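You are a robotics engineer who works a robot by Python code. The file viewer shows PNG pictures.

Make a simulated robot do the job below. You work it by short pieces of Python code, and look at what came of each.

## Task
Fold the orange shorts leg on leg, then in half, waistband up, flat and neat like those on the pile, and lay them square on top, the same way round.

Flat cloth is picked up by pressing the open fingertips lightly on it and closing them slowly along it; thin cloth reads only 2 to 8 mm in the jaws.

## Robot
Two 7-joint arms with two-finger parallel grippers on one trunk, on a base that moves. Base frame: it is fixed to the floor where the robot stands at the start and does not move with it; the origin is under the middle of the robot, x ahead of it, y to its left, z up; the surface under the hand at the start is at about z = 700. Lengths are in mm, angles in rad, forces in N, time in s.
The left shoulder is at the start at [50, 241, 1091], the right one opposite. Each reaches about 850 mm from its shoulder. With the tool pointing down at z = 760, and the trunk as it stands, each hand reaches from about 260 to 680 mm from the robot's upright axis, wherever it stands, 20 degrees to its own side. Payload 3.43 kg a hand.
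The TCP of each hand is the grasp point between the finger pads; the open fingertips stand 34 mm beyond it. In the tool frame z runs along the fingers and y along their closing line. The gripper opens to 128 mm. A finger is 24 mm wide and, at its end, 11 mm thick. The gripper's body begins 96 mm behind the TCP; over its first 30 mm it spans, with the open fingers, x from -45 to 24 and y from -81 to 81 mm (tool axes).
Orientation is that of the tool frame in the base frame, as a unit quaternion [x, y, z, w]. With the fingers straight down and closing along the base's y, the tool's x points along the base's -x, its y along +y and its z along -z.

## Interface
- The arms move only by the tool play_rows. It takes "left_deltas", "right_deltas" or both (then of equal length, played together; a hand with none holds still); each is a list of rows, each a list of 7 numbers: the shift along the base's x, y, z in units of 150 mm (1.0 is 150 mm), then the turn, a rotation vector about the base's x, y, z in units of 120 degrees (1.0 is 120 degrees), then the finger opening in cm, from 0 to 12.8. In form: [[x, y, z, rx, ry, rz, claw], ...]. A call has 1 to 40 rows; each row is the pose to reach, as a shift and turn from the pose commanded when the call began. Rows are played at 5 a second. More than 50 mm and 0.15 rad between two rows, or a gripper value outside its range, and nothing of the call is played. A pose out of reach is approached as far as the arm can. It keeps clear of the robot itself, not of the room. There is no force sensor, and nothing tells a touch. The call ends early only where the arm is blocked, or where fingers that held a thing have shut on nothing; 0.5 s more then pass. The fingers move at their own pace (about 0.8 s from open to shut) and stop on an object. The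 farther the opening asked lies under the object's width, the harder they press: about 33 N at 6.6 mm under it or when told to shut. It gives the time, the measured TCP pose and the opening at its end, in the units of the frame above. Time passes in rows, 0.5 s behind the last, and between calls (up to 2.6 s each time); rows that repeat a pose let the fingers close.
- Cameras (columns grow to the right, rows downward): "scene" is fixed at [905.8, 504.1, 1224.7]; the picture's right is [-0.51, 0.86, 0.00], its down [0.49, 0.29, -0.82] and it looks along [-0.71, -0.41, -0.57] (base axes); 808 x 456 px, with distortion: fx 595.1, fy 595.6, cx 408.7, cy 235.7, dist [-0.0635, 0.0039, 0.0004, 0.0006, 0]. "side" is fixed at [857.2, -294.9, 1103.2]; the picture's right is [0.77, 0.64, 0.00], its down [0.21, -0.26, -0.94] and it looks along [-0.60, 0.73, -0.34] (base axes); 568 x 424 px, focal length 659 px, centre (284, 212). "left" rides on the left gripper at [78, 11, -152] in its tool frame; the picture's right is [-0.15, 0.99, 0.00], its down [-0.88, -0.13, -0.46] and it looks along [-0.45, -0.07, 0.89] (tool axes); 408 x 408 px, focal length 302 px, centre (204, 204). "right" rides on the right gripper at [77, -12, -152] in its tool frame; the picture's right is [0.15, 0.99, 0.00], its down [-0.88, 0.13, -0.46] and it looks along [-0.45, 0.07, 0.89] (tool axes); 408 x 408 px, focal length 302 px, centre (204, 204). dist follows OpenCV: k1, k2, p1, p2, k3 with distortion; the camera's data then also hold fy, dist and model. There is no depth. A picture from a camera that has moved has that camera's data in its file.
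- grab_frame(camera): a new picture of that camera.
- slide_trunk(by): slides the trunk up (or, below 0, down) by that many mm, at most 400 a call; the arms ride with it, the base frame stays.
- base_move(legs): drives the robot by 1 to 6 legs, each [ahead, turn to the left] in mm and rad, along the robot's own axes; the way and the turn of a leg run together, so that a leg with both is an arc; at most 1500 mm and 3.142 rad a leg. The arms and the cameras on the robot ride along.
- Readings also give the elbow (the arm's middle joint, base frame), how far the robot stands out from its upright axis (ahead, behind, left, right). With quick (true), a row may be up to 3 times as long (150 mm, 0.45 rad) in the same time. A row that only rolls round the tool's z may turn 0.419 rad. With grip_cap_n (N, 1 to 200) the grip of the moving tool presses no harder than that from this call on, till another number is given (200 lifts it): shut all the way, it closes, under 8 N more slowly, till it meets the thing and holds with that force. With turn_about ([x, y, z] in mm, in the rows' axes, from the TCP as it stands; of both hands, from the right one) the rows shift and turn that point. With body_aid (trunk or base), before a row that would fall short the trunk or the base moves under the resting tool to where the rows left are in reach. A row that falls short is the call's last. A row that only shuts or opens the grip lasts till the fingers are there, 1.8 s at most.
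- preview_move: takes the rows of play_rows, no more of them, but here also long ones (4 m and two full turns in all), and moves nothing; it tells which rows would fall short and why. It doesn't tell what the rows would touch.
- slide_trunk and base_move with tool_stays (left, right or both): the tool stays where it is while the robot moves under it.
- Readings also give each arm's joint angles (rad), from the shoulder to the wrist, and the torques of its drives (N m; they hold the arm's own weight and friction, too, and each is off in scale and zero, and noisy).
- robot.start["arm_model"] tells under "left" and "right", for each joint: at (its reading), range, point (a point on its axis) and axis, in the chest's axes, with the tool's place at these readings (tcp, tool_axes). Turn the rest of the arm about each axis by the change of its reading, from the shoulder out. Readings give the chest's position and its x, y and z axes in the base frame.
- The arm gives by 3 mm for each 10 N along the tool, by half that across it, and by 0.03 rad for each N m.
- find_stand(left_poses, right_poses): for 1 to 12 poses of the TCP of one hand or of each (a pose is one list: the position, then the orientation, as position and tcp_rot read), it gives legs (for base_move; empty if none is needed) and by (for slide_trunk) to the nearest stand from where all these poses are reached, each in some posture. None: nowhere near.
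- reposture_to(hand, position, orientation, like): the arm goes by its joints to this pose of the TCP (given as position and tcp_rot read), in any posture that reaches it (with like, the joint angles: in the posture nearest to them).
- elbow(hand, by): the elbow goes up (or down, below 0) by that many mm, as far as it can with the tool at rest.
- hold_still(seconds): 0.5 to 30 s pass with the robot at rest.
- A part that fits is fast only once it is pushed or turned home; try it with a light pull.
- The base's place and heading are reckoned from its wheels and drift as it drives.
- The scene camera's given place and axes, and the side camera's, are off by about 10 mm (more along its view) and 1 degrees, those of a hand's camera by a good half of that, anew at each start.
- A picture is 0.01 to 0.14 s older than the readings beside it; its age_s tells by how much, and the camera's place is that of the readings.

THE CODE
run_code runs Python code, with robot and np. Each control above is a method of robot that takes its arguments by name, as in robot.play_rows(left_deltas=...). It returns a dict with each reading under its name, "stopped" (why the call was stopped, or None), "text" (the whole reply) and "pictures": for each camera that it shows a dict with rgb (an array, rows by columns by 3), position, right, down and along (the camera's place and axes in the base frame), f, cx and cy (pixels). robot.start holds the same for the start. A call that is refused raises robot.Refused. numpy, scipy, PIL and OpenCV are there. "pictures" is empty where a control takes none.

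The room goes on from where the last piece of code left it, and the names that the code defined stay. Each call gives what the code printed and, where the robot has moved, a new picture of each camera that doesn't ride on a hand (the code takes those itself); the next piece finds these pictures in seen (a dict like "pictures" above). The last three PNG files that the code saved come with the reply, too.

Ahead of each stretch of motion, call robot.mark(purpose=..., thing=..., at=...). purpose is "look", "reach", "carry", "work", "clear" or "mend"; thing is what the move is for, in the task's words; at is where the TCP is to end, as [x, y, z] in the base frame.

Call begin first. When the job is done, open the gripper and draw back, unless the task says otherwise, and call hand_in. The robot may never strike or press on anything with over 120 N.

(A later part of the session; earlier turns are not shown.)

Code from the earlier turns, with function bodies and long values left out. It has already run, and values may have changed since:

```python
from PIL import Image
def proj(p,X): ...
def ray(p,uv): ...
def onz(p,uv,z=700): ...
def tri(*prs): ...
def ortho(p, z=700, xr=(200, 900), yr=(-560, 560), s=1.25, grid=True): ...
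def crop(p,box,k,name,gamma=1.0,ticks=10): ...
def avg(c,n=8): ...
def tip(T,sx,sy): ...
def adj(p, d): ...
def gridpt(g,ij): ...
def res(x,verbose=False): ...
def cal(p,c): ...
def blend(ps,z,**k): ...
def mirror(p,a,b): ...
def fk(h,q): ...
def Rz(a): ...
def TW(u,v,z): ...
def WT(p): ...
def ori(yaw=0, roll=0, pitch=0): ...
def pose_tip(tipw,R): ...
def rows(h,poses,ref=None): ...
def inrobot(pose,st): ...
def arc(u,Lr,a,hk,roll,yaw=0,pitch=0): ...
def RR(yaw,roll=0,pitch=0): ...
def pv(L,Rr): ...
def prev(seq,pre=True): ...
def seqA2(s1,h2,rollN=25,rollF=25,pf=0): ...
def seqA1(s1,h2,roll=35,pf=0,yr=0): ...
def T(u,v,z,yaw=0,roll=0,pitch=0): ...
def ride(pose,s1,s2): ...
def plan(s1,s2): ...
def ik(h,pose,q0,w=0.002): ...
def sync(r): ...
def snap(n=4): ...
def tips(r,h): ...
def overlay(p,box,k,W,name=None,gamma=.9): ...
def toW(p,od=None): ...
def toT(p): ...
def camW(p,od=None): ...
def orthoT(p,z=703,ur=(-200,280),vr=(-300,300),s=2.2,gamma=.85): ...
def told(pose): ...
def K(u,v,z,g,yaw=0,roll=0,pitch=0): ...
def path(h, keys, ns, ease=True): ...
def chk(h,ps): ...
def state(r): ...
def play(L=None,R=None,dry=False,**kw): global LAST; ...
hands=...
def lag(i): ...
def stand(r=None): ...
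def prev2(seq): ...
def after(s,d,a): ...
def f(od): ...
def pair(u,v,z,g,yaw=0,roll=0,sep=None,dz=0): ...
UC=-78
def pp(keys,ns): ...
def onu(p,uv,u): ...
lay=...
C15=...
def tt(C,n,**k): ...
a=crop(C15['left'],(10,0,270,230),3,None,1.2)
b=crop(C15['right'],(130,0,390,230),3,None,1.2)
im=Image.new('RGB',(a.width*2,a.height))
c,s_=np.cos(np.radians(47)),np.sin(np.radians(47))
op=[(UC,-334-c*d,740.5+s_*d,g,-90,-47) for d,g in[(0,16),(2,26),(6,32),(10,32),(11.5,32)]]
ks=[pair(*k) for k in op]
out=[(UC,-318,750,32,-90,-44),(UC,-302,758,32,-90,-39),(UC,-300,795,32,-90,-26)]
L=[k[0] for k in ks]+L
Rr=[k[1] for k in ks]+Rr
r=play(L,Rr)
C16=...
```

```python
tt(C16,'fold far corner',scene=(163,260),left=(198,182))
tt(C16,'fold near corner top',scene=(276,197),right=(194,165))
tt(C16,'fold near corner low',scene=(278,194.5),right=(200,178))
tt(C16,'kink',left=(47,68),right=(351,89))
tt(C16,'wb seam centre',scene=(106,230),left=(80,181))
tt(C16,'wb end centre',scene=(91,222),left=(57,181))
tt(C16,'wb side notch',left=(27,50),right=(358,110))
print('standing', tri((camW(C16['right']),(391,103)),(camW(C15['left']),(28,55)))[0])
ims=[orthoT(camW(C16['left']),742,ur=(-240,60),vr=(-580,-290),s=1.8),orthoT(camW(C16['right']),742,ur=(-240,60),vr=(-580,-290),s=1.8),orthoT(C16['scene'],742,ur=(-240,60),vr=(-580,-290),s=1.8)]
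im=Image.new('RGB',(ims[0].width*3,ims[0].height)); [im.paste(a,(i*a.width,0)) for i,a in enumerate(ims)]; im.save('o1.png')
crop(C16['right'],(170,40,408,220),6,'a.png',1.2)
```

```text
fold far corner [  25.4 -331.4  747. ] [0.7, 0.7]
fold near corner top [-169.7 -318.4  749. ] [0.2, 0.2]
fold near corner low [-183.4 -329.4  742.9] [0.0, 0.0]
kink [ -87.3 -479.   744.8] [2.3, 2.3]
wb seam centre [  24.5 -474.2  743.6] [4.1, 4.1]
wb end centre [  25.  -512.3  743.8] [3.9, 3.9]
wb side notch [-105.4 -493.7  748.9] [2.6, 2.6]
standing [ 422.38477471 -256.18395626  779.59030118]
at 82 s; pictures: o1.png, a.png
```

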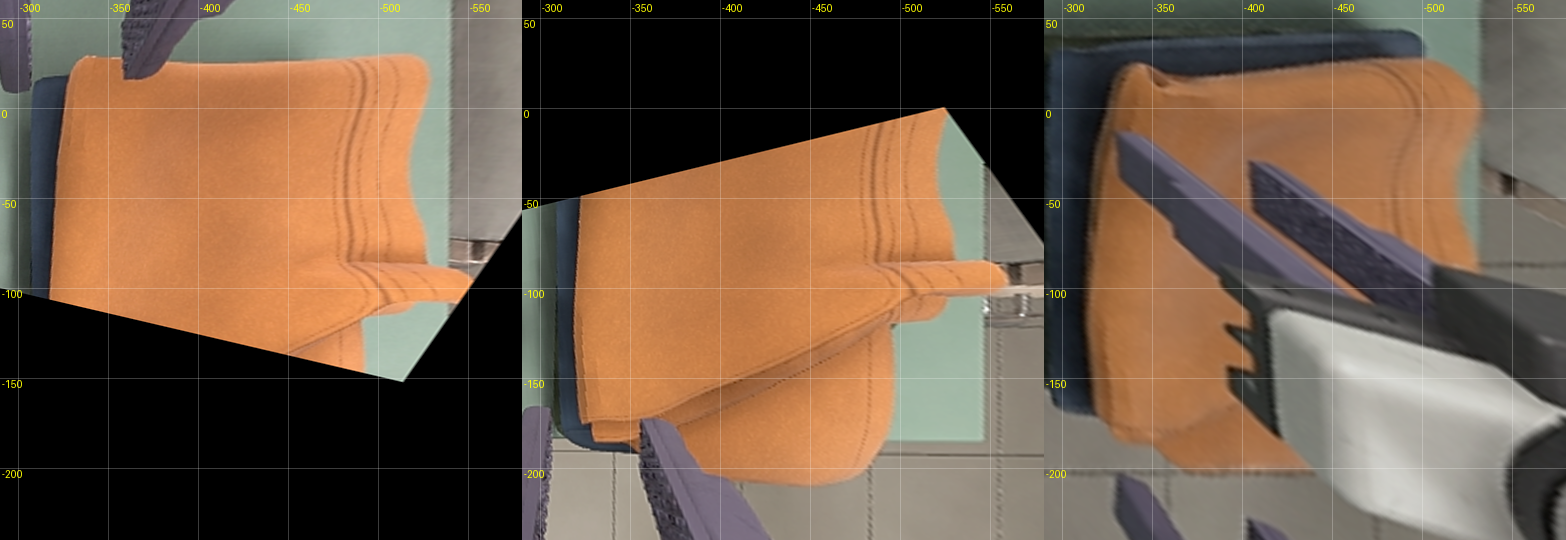

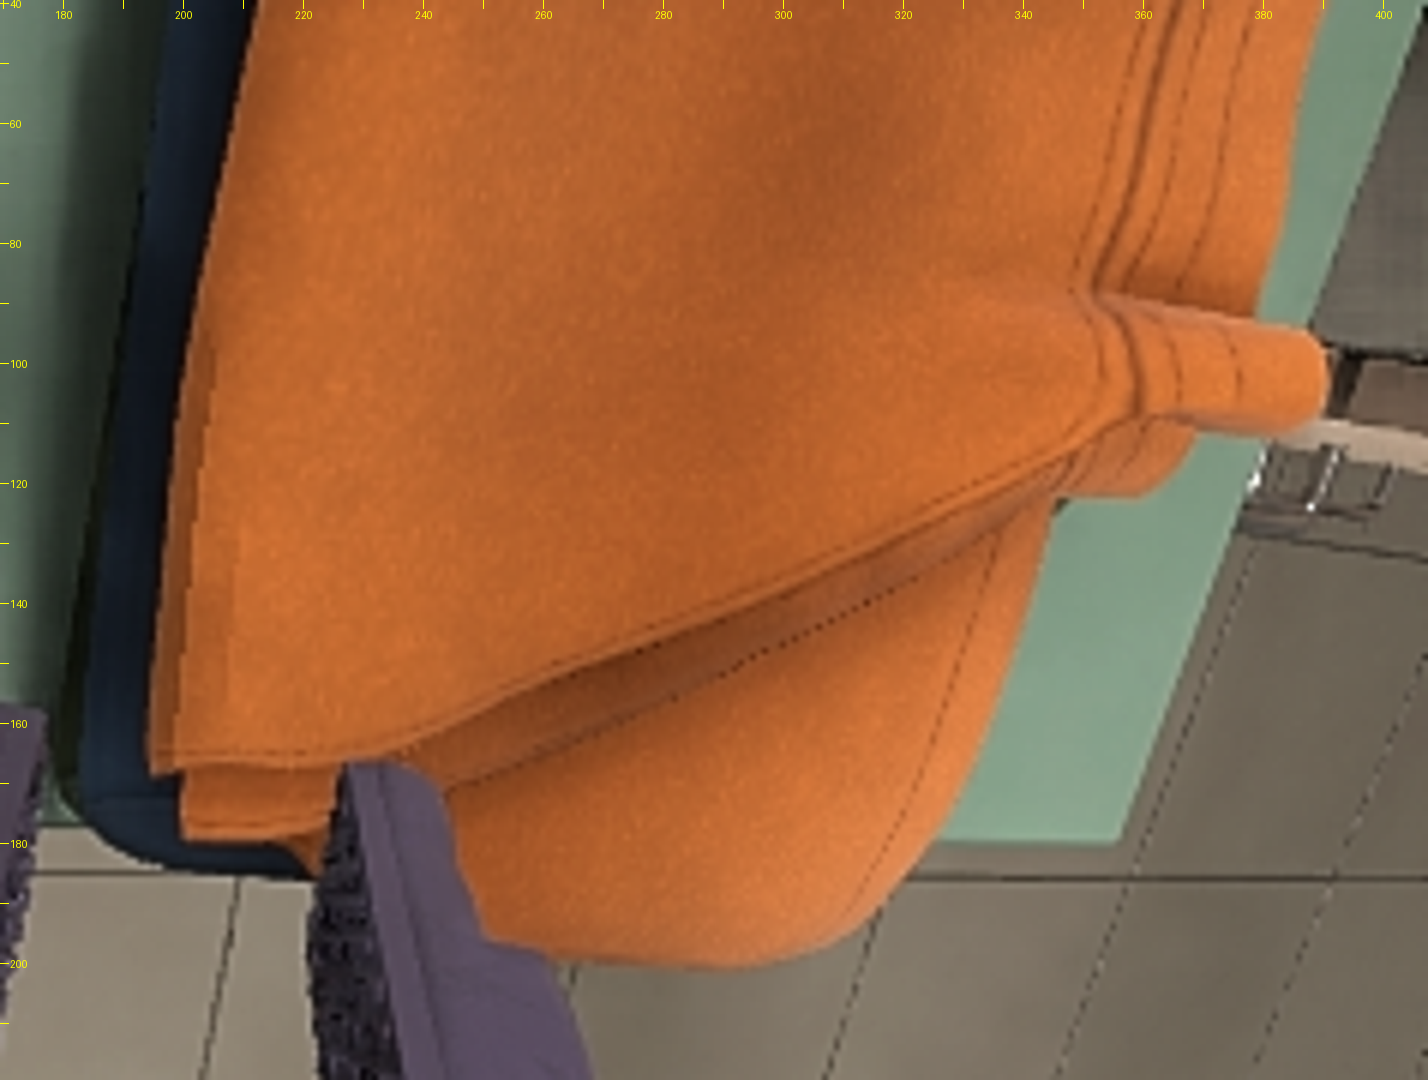

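```python
robot.mark(purpose='work',thing='orange shorts, press the cross fold flat',at=[float(v) for v in pair(-76,-338,733,10,-90,-6)[1][0]])
keys=[(-76,-337,768,10,-90,-8),(-76,-338,733,10,-90,-6),(-76,-338,733,10,-90,-6)]
L,Rr=pp(keys,[5,5,1]); print(chk('left',L),chk('right',Rr))
r=play(L,Rr)
if r:
    PAIR=list(keys[-1])
    Cx=snap(2); hands(Cx)
```

```text
(np.float64(14.9), 0.09) (np.float64(14.9), 0.09)
left tip uvz [  10.4 -338.4  736.9] open 8.3 err [ 0.3 -0.1  3.8] q [1.361, 0.003, -1.546, 1.04, -1.639, 1.405, -1.89] tq [8.59, -0.84, 2.12, 1.0, -0.05, 0.04, 0.06]
right tip uvz [-162.  -336.8  737.6] open 9.0 err [-0.1  1.2  4.5] q [1.644, 0.443, -1.986, 2.196, -1.855, 1.326, 1.56] tq [10.45, -0.01, 3.36, -0.57, 0.05, -0.16, -0.04]
t 84.1 chest [70.2, 103.2, 1096.7] stopped None
at 84 s; pictures: scene, side, a.png
```

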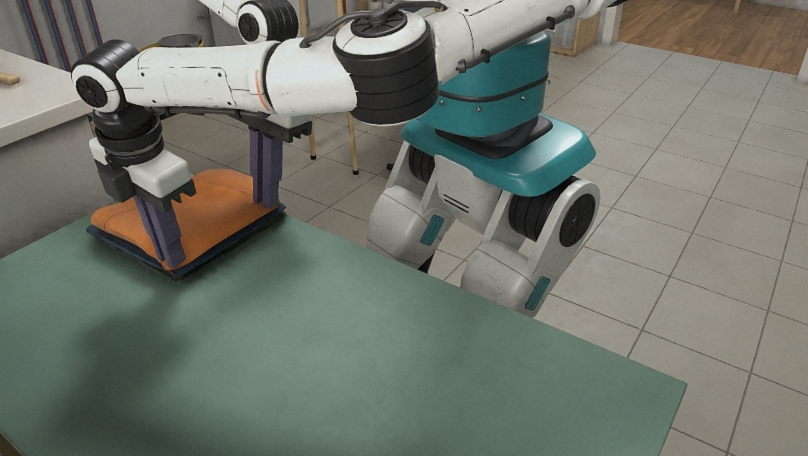

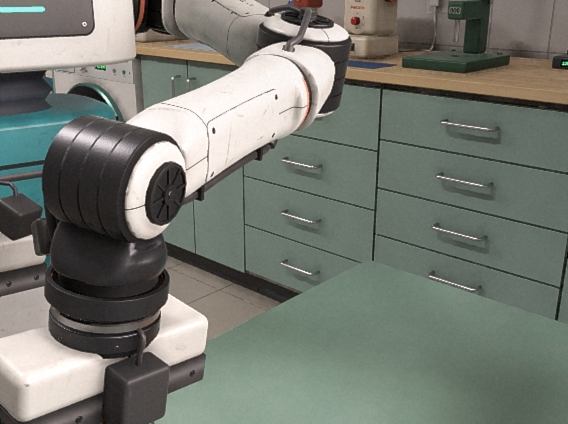

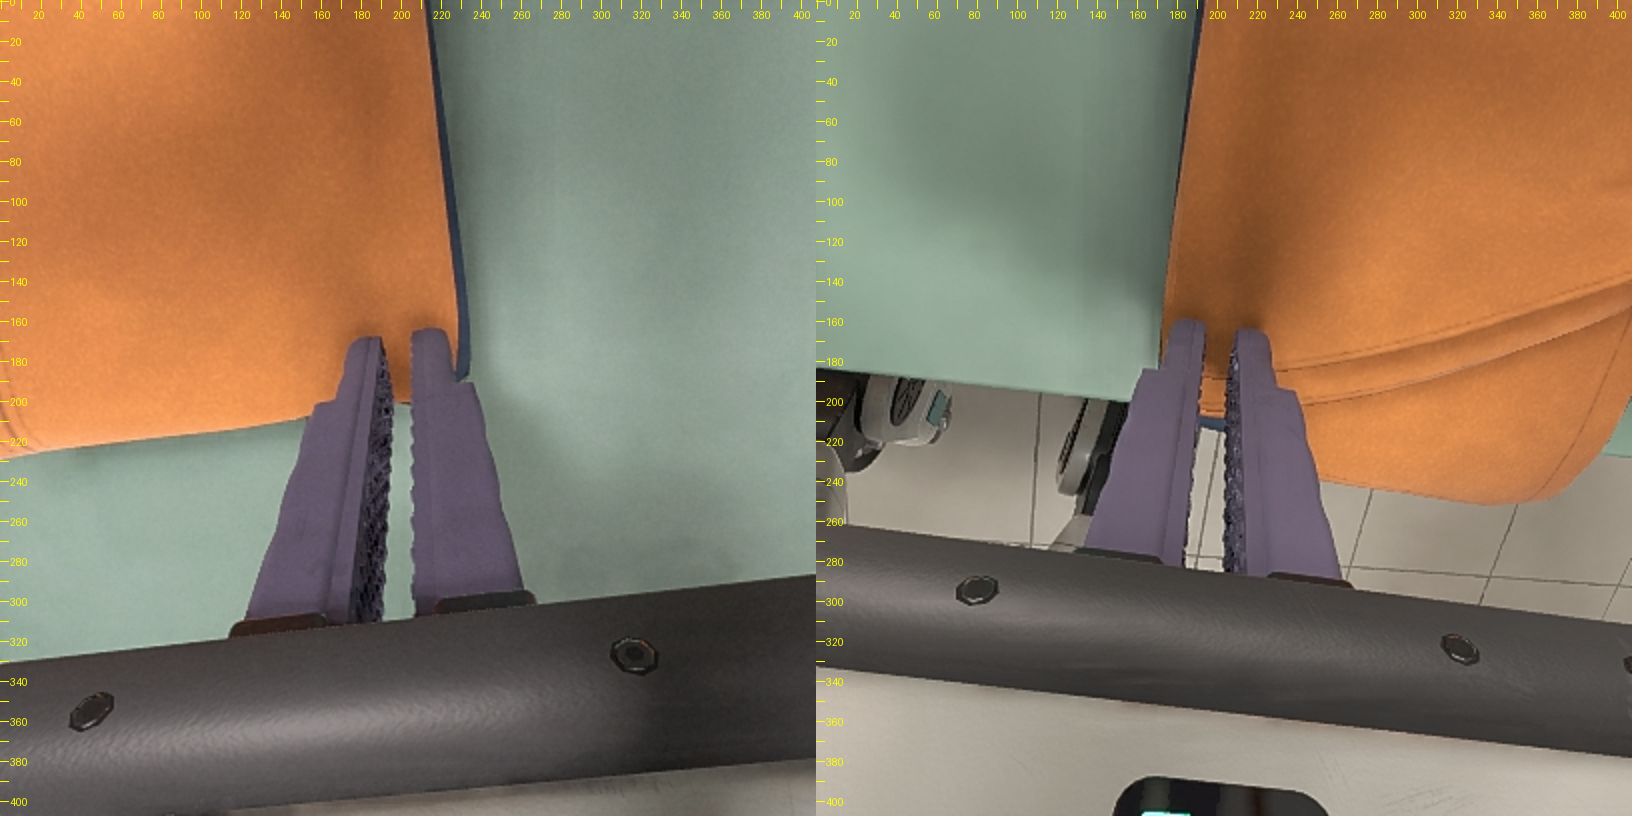

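```python
robot.mark(purpose='reach',thing='orange shorts, standing waistband corner',at=[float(v) for v in K(-52,-500,785,12,-180)[0]])
l1,r1=pair(-76,-336,778,12,-90,-6)
pL=path('left',[l1[:2]+(16,),K(0,-180,850,70,0,-3),K(-70,60,880,128,0,0)],[4,6,9])
pR=path('right',[r1,K(-135,-385,800,12,-180,0,-2),K(-52,-500,788,12,-180)],[4,6,9])
print(chk('left',pL),chk('right',pR))
r=play(pL,pR)
if r:
    C17=snap()
    crop(C17['right'],(0,0,408,330),3,'a.png',1.1)
    crop(C17['scene'],(50,130,330,300),5,'b.png',.7)
```

```text
(np.float64(36.9), 0.026) (np.float64(21.4), 0.029)
left tip uvz [-70.1  60.  879.6] open 126.4 err [ 0.1  0.  -0.4] q [1.555, 1.325, -1.353, 2.264, -1.438, 1.73, -1.962] tq [5.34, -0.62, 3.84, -1.05, -0.01, 0.05, 0.07]
right tip uvz [ -52.3 -500.2  787.4] open 12.0 err [-0.2 -0.1 -0.6] q [1.714, 0.791, -1.888, 1.705, -1.496, 1.346, 0.654] tq [16.7, -0.21, 7.23, -1.7, 0.18, 0.08, -0.05]
t 88.5 chest [71.2, 102.7, 1096.7] stopped None
at 88 s; pictures: scene, side, a.png, b.png
```

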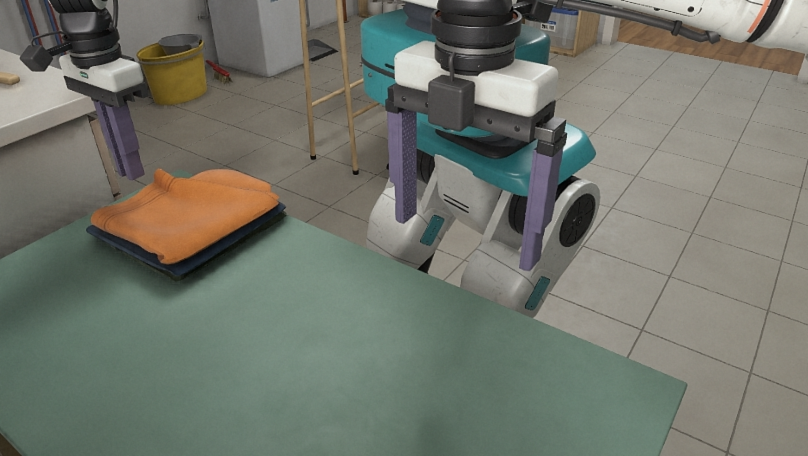

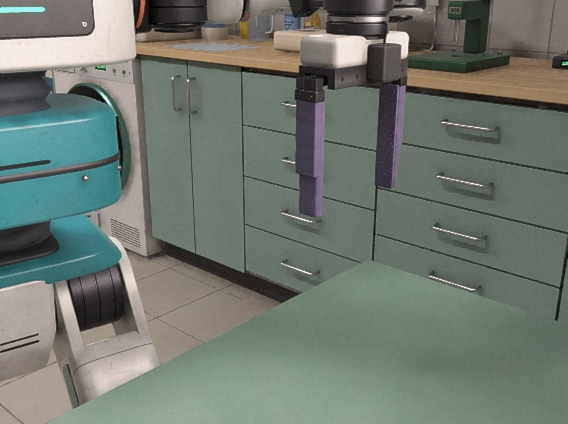

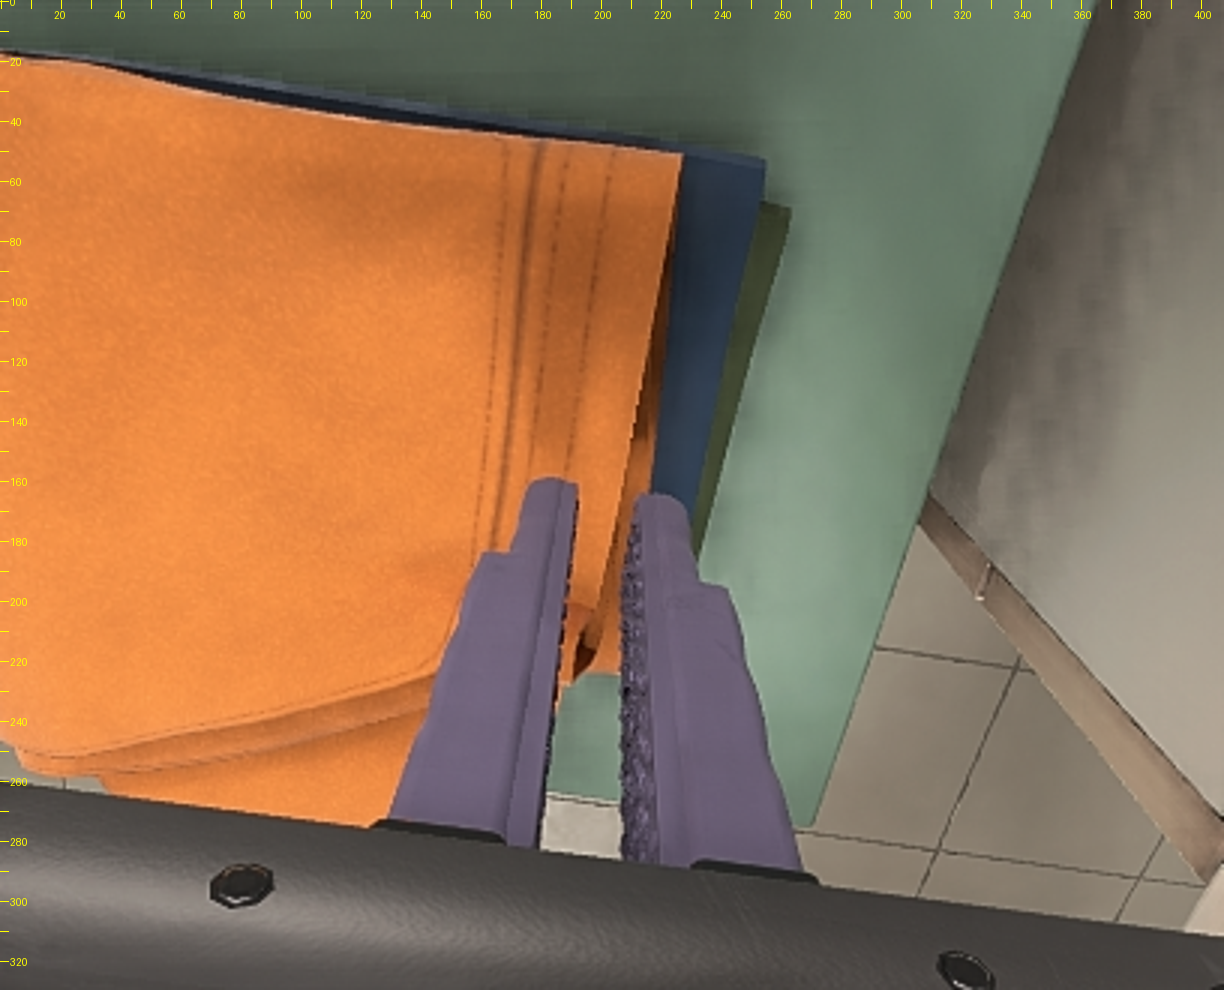

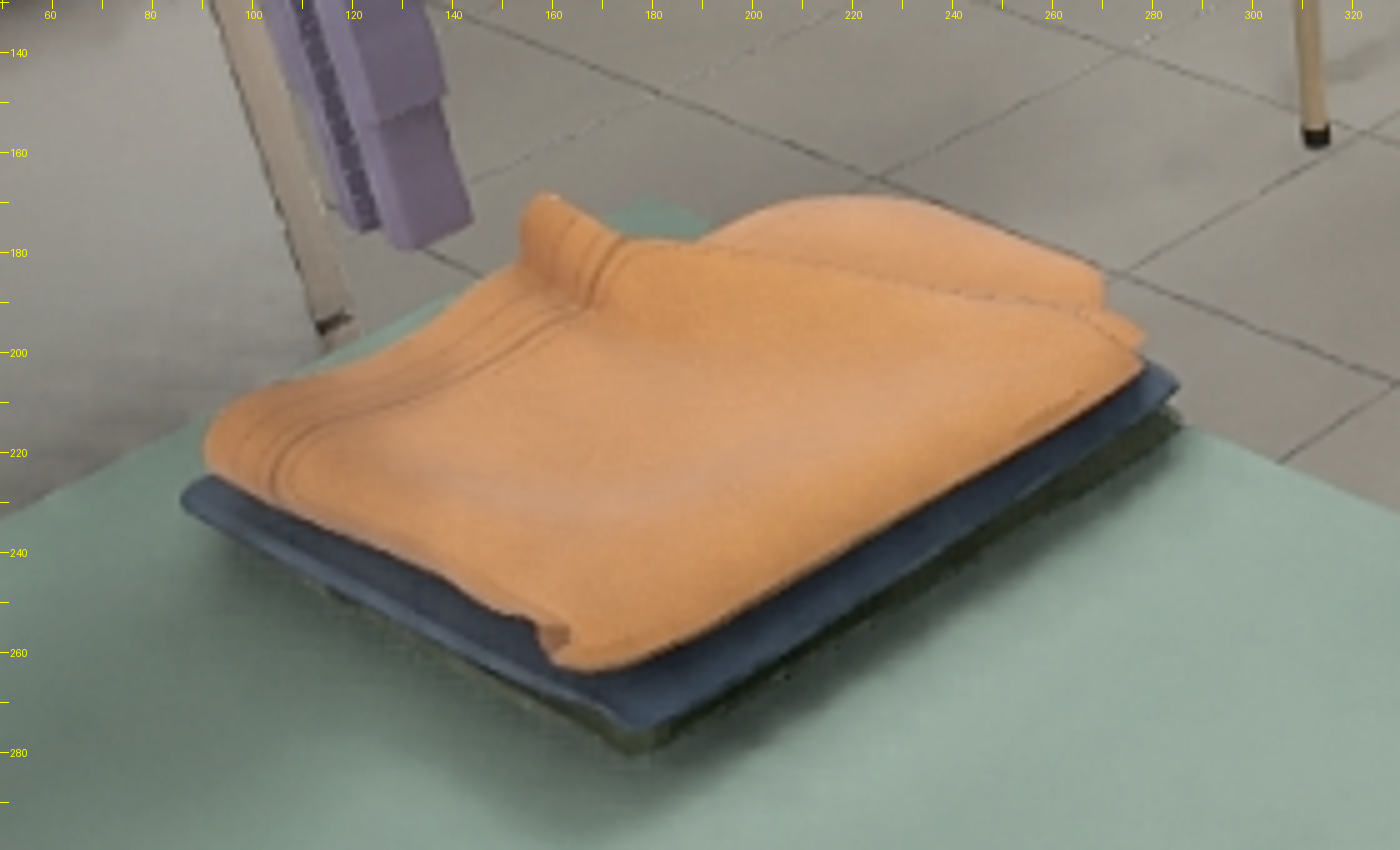

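```python
tt(C17,'corner top',scene=(160,168.5),right=(188,227))
tt(C17,'seam side',scene=(174,177),right=(144,220))
tt(C17,'wb far end',scene=(91,222),right=(227,51))
robot.mark(purpose='work',thing='orange shorts, smooth the waistband corner',at=[float(v) for v in K(-104,-488,733,12,-180)[0]])
pR=path('right',[K(-70,-488,766,12,-180),K(-90,-488,759,12,-180),K(-101,-488,749,12,-180),K(-104,-488,733,12,-180),K(-104,-488,733,12,-180)],[4,3,3,4,1])
print(chk('right',pR))
r=play(R=pR)
if r:
    Cx=snap(2); crop(Cx['right'],(0,0,408,330),3,'a.png',1.1); crop(Cx['scene'],(50,130,330,300),5,'b.png',.7)
```

```text
corner top [-100.  -498.5  776.3] [0.4, 0.4]
seam side [-100.2 -463.7  772.7] [1.5, 1.5]
wb far end [  25.9 -506.7  742.5] [0.0, 0.0]
(np.float64(10.3), 0.0)
left tip uvz [-70.4  60.4 879.6] open 126.4 err [-0.3  0.5 -0.4] q [1.555, 1.325, -1.354, 2.264, -1.442, 1.726, -1.962] tq [5.12, 0.23, 4.05, -1.09, -0.03, -0.02, 0.02]
right tip uvz [-102.1 -487.1  739.5] open 11.8 err [1.7 0.8 6.5] q [1.649, 0.869, -1.962, 1.901, -1.634, 1.239, 0.798] tq [7.83, 0.17, 2.01, 0.26, 0.33, 0.16, 0.01]
t 91.6 chest [70.6, 103.4, 1097.5] stopped None
at 92 s; pictures: scene, side, a.png, b.png
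```

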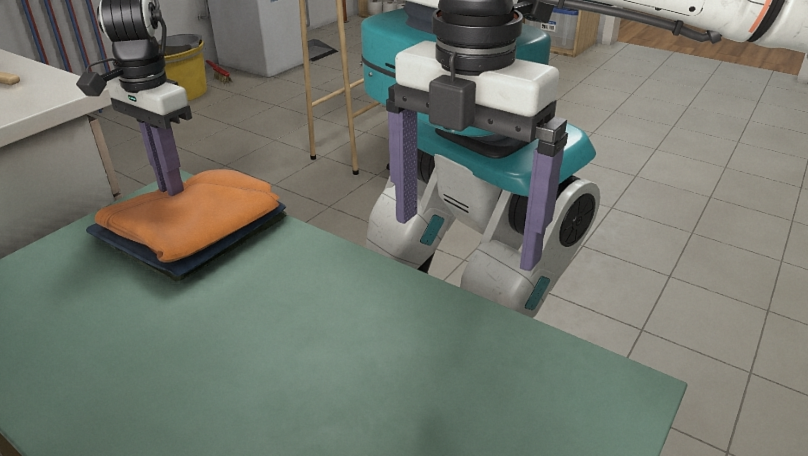

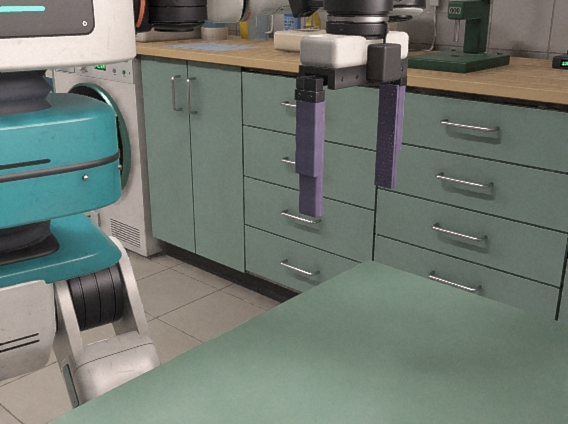

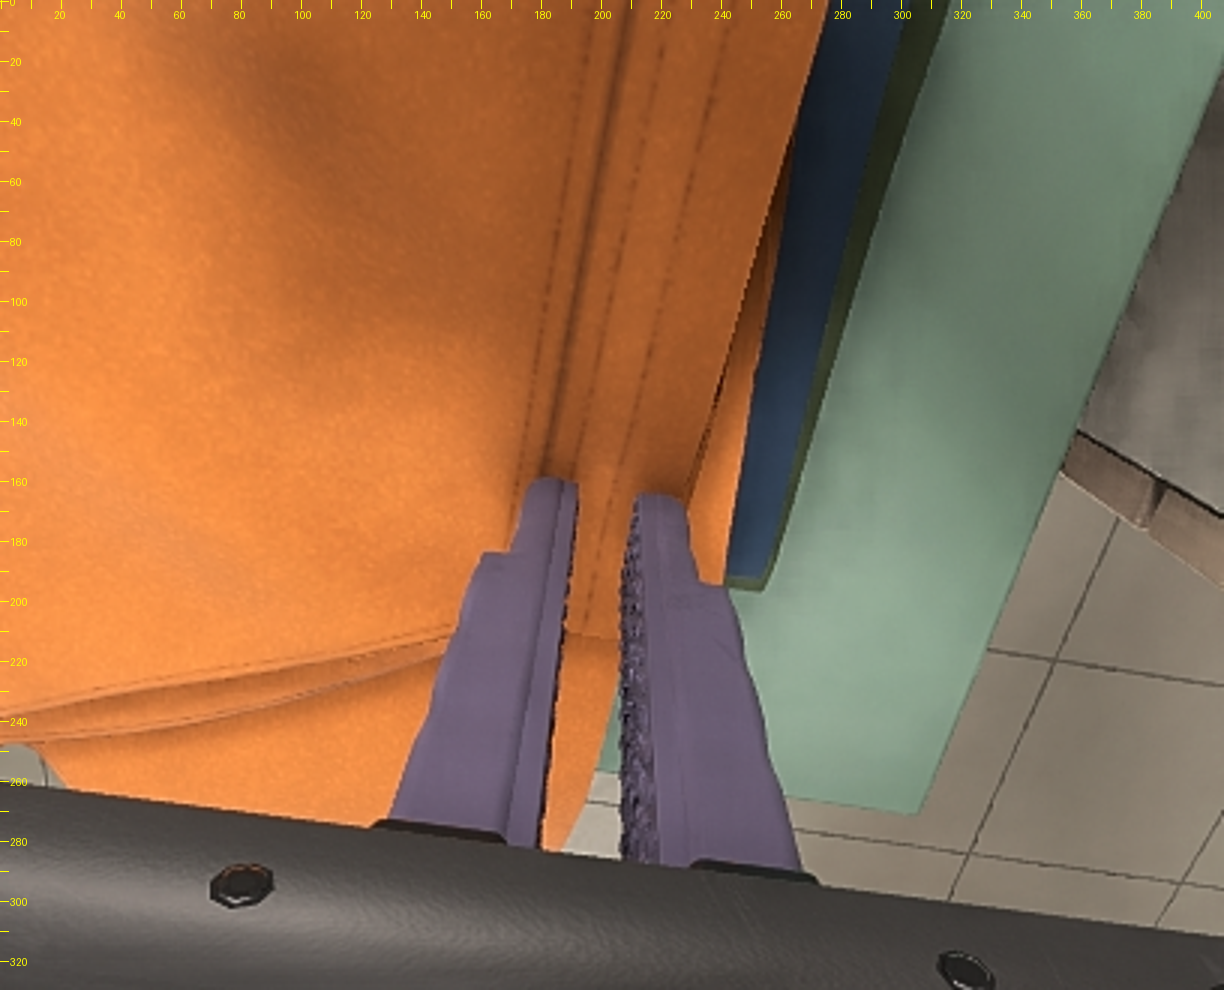

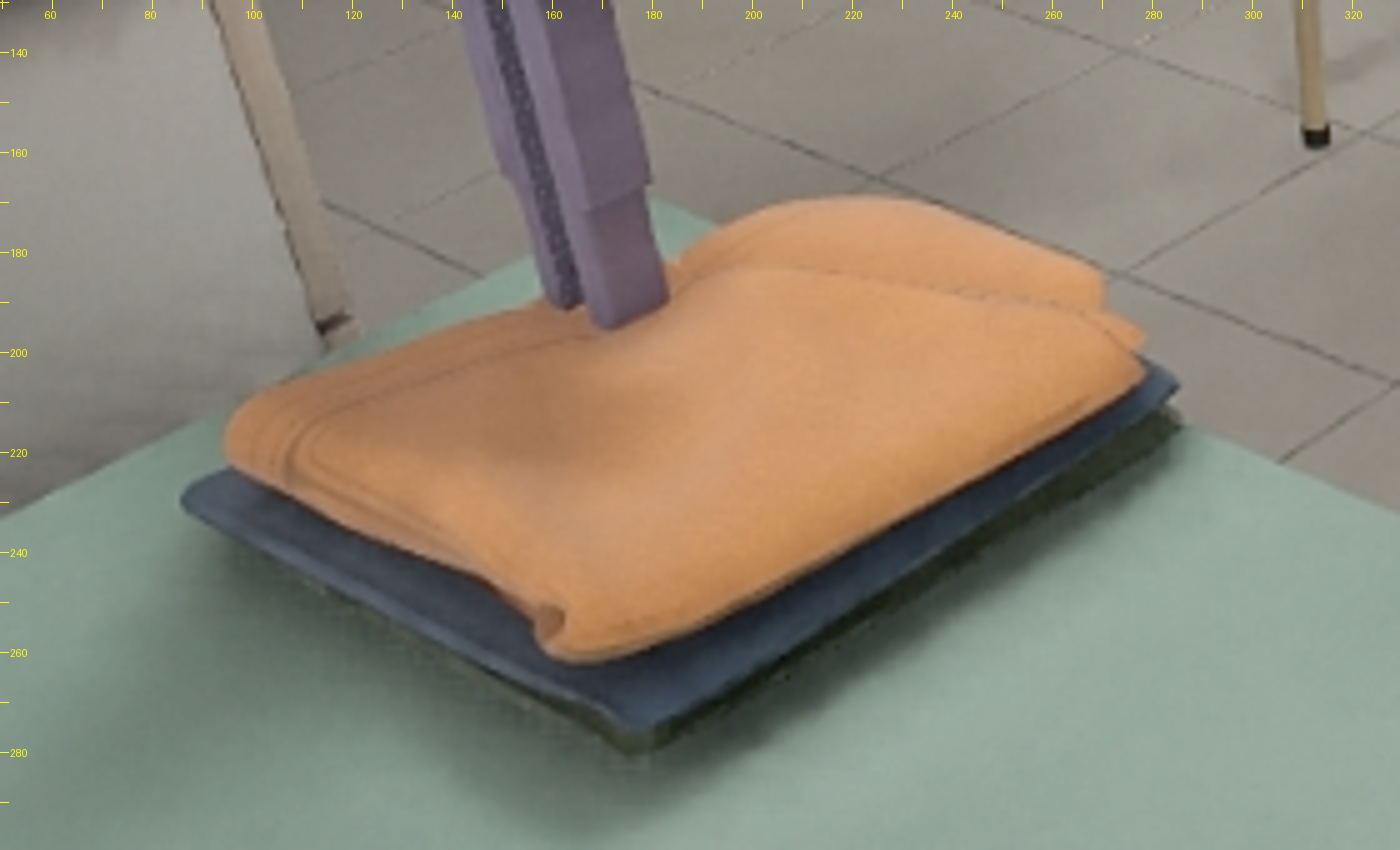

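```python
robot.mark(purpose='reach',thing='orange shorts, waistband at the centre fold',at=[float(v) for v in K(8,-488,740,12,-180)[0]])
pR=path('right',[K(-102,-488,765,12,-180),K(-50,-488,795,12,-180),K(6,-488,785,12,-180)],[4,3,4])
r=play(R=pR)
if r:
    C18=snap()
    crop(C18['right'],(0,0,408,330),3,'a.png',1.1)
    crop(C18['scene'],(50,130,330,300),5,'b.png',.7)
```

```text
left tip uvz [-70.1  60.  879.9] open 126.4 err [ 0.1  0.  -0.1] q [1.56, 1.323, -1.351, 2.262, -1.435, 1.733, -1.962] tq [5.02, -0.43, 3.96, -1.31, -0.11, -0.03, 0.0]
right tip uvz [   6.1 -487.7  785. ] open 12.0 err [0.3 0.3 0. ] q [1.688, 0.606, -1.883, 1.429, -1.435, 1.347, 0.555] tq [18.58, 0.72, 7.22, -1.27, 0.0, -0.06, 0.02]
t 94.2 chest [71.2, 102.7, 1095.2] stopped None
at 94 s; pictures: scene, side, a.png, b.png
```

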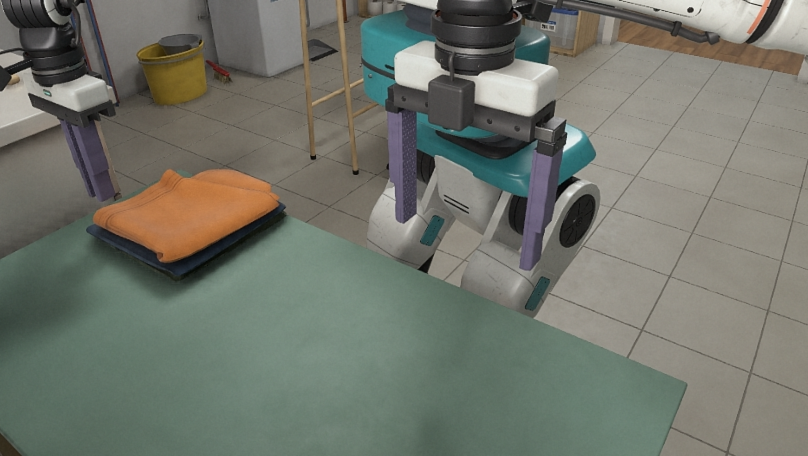

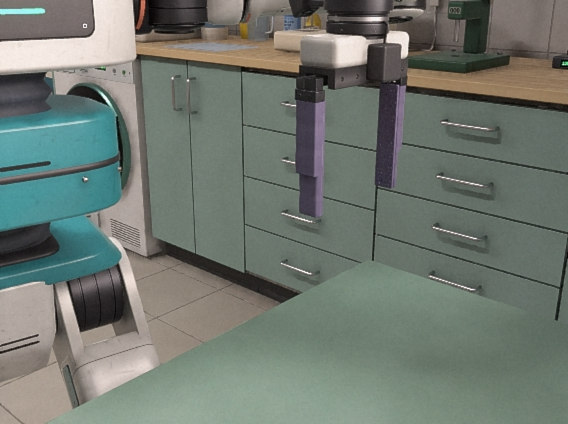

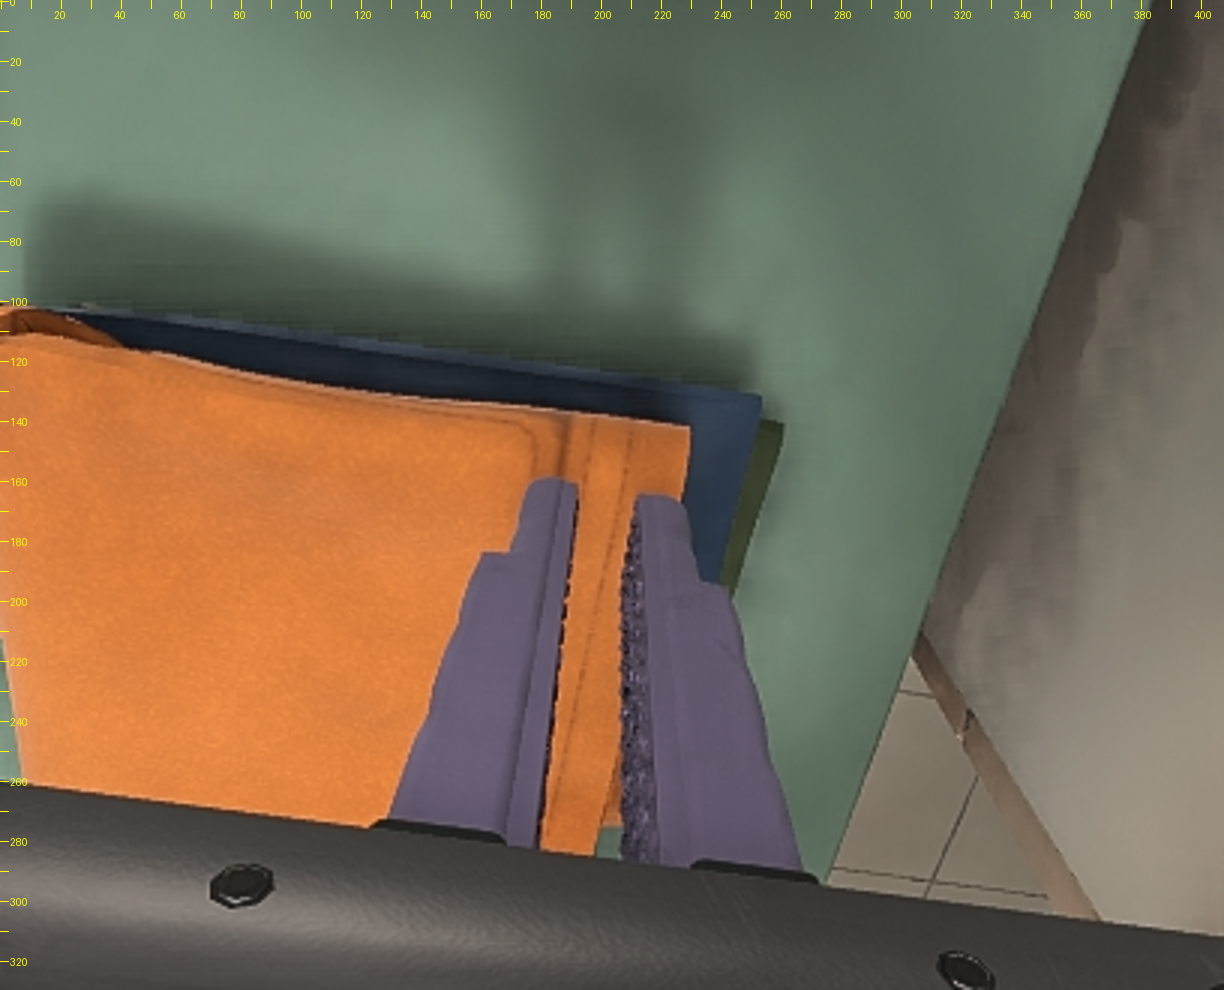

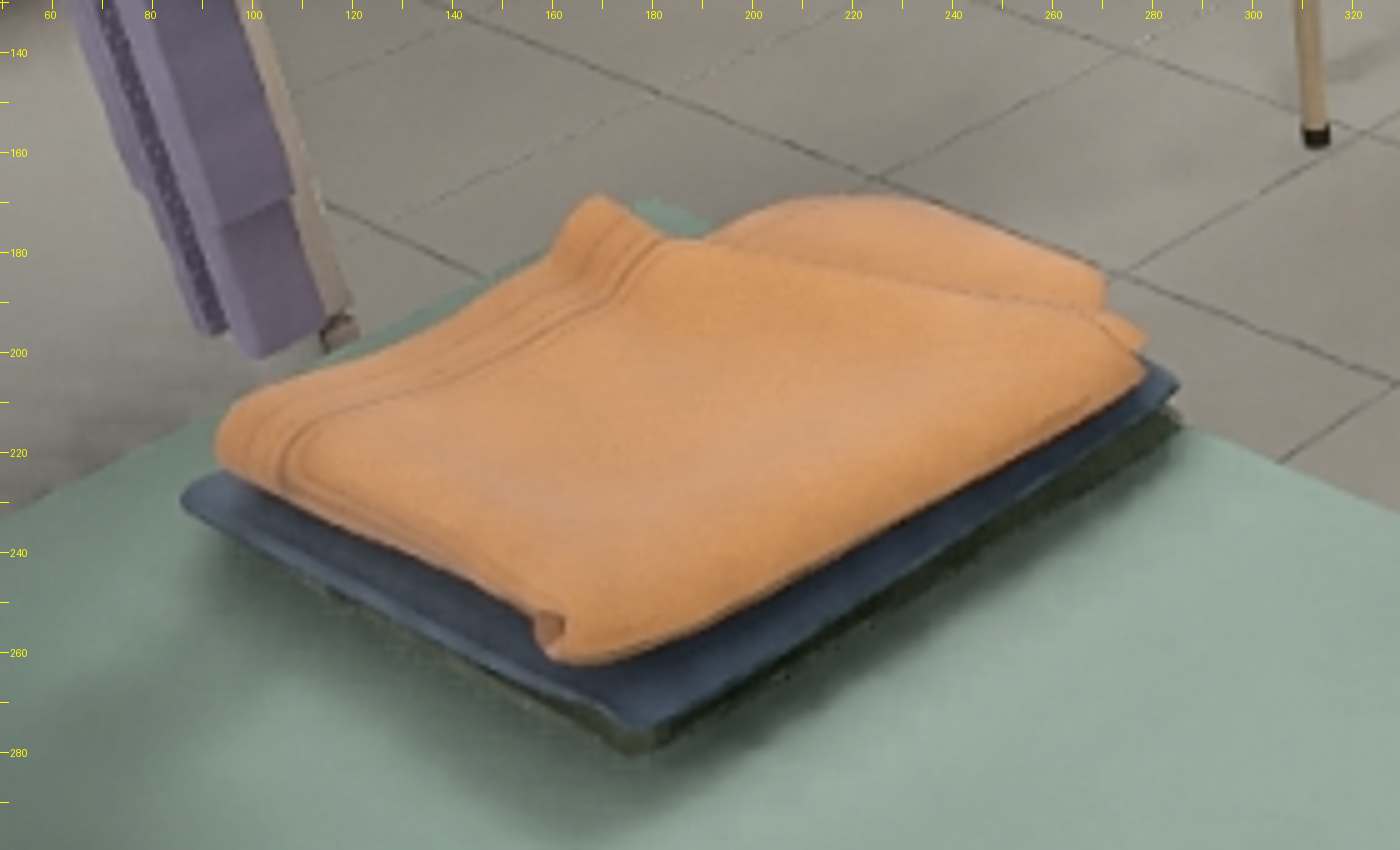

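```python
print('corner',onu(C18['scene'],(169,168.5),-115),onu(C18['scene'],(169,168.5),-122),'loop top',onu(C18['scene'],(99,208),5))
robot.mark(purpose='work',thing='orange shorts, press the waistband flat',at=[float(v) for v in K(9,-487,735,12,-180)[0]])
pR=path('right',[K(9,-487,757,12,-180),K(9,-487,735,12,-180),K(9,-487,735,12,-180)],[3,4,3])
r=play(R=pR)
if r:
    C19=snap(2)
    crop(C19['right'],(0,0,408,330),3,'a.png',1.1)
    crop(C19['scene'],(50,130,330,300),5,'b.png',.7)
```

```text
corner [-115.  -499.   768.9] [-122.  -511.   762.1] loop top [   5.  -513.4  753.3]
left tip uvz [-70.4  60.1 879.7] open 126.4 err [-0.2  0.2 -0.3] q [1.559, 1.325, -1.351, 2.262, -1.435, 1.733, -1.962] tq [5.42, -0.35, 4.1, -1.19, -0.02, 0.02, 0.06]
right tip uvz [   9.5 -486.8  738.1] open 11.8 err [0.6 0.1 3.1] q [1.599, 0.576, -1.902, 1.379, -1.484, 1.269, 0.548] tq [15.36, -0.1, 5.21, -1.03, 0.07, -0.08, -0.03]
t 96.3 chest [70.8, 103.0, 1095.2] stopped None
at 96 s; pictures: scene, side, a.png, b.png
```

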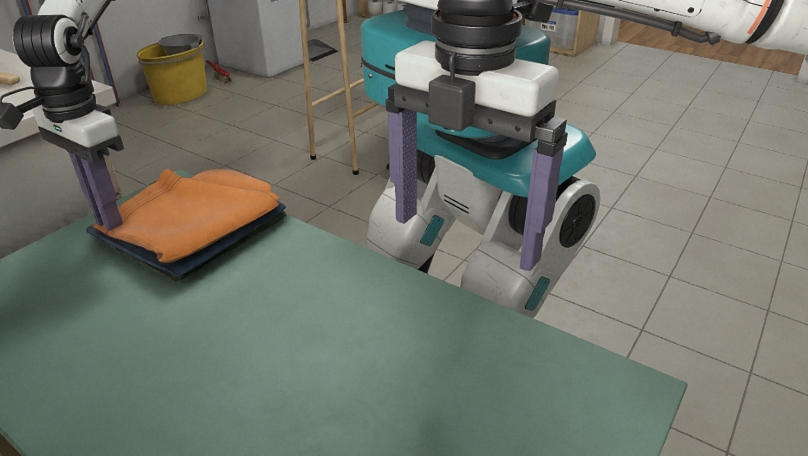

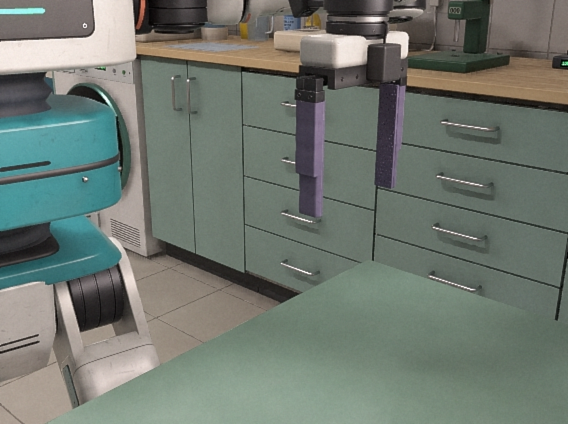

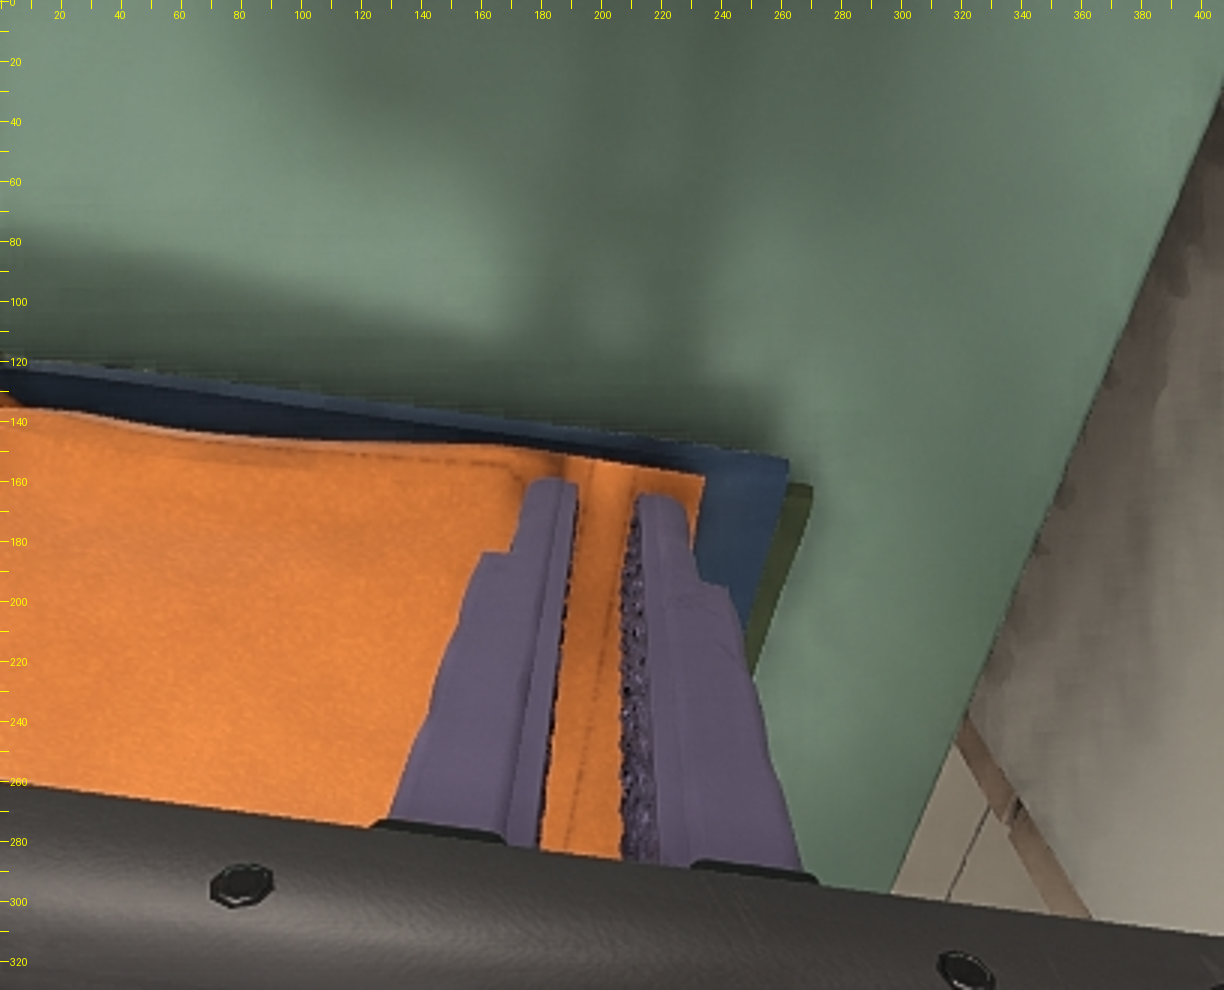

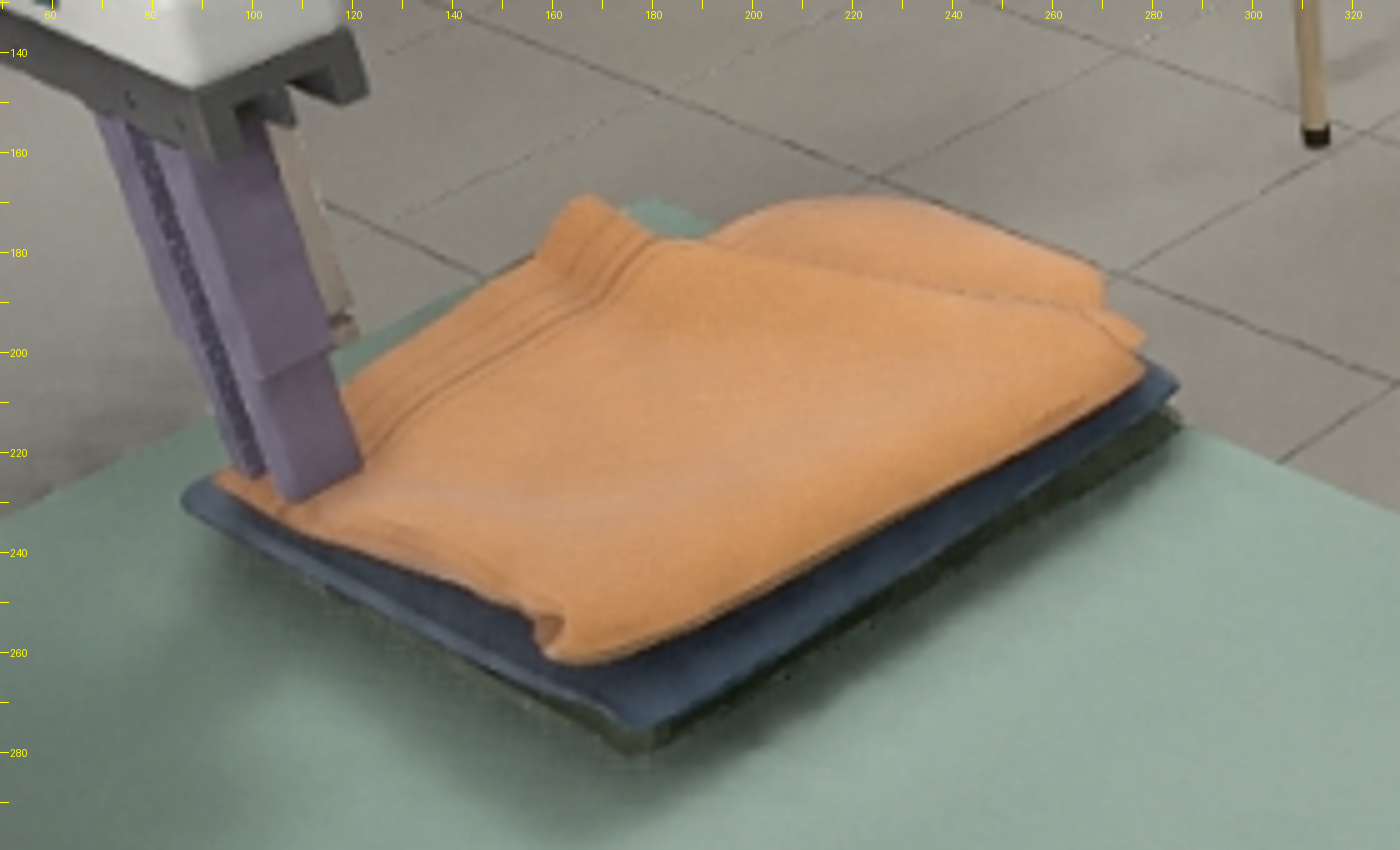

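```python
robot.mark(purpose='work',thing='orange shorts, press the waistband corner flat',at=[float(v) for v in K(-102,-486,735,12,-180)[0]])
pR=path('right',[K(7,-487,765,12,-180),K(-45,-487,790,12,-180),K(-96,-486,777,12,-180),K(-101,-486,752,12,-180),K(-102,-486,735.5,12,-180)],[4,3,4,3,4])
print(chk('right',pR))
r=play(R=pR)
if r:
    r=robot.hold_still(seconds=5); LAST=r
    C19=snap(2); crop(C19['right'],(0,0,408,330),2,'c.png',1.1)
    robot.mark(purpose='clear',thing='orange shorts on the pile',at=[float(v) for v in K(-75,-450,880,128,-180)[0]])
    pR=path('right',[K(-101,-486,762,12,-180),K(-90,-470,820,50,-180),K(-75,-450,885,128,-180)],[4,4,5])
    r=play(R=pR)
    C20=snap()
    crop(C20['right'],(0,0,408,330),3,'a.png',1.1)
    crop(C20['scene'],(50,130,330,300),5,'b.png',.7)
```

```text
(np.float64(23.9), 0.0)
left tip uvz [-70.4  60.2 879.7] open 126.4 err [-0.3  0.3 -0.3] q [1.557, 1.325, -1.353, 2.262, -1.438, 1.73, -1.962] tq [5.01, -0.16, 4.07, -0.92, -0.07, -0.04, 0.02]
right tip uvz [-101.3 -485.6  740.2] open 11.8 err [0.7 0.4 4.7] q [1.653, 0.86, -1.96, 1.895, -1.623, 1.246, 0.798] tq [9.29, -0.6, 3.67, -1.16, -0.14, -0.29, -0.06]
t 100.2 chest [70.6, 103.2, 1096.6] stopped None
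left tip uvz [-70.1  60.  879.8] open 126.4 err [ 0.1  0.  -0.2] q [1.557, 1.325, -1.353, 2.262, -1.436, 1.731, -1.962] tq [5.22, 0.08, 4.09, -0.62, 0.0, 0.05, 0.01]
right tip uvz [ -74.8 -450.4  885.5] open 127.7 err [ 0.3 -0.4  0.5] q [1.89, 0.752, -1.789, 1.827, -1.342, 1.52, 0.806] tq [15.65, -0.96, 7.44, -2.11, 0.06, 0.02, -0.05]
t 108.2 chest [71.2, 102.7, 1096.2] stopped None
at 108 s; pictures: scene, side, c.png, a.png, b.png
```

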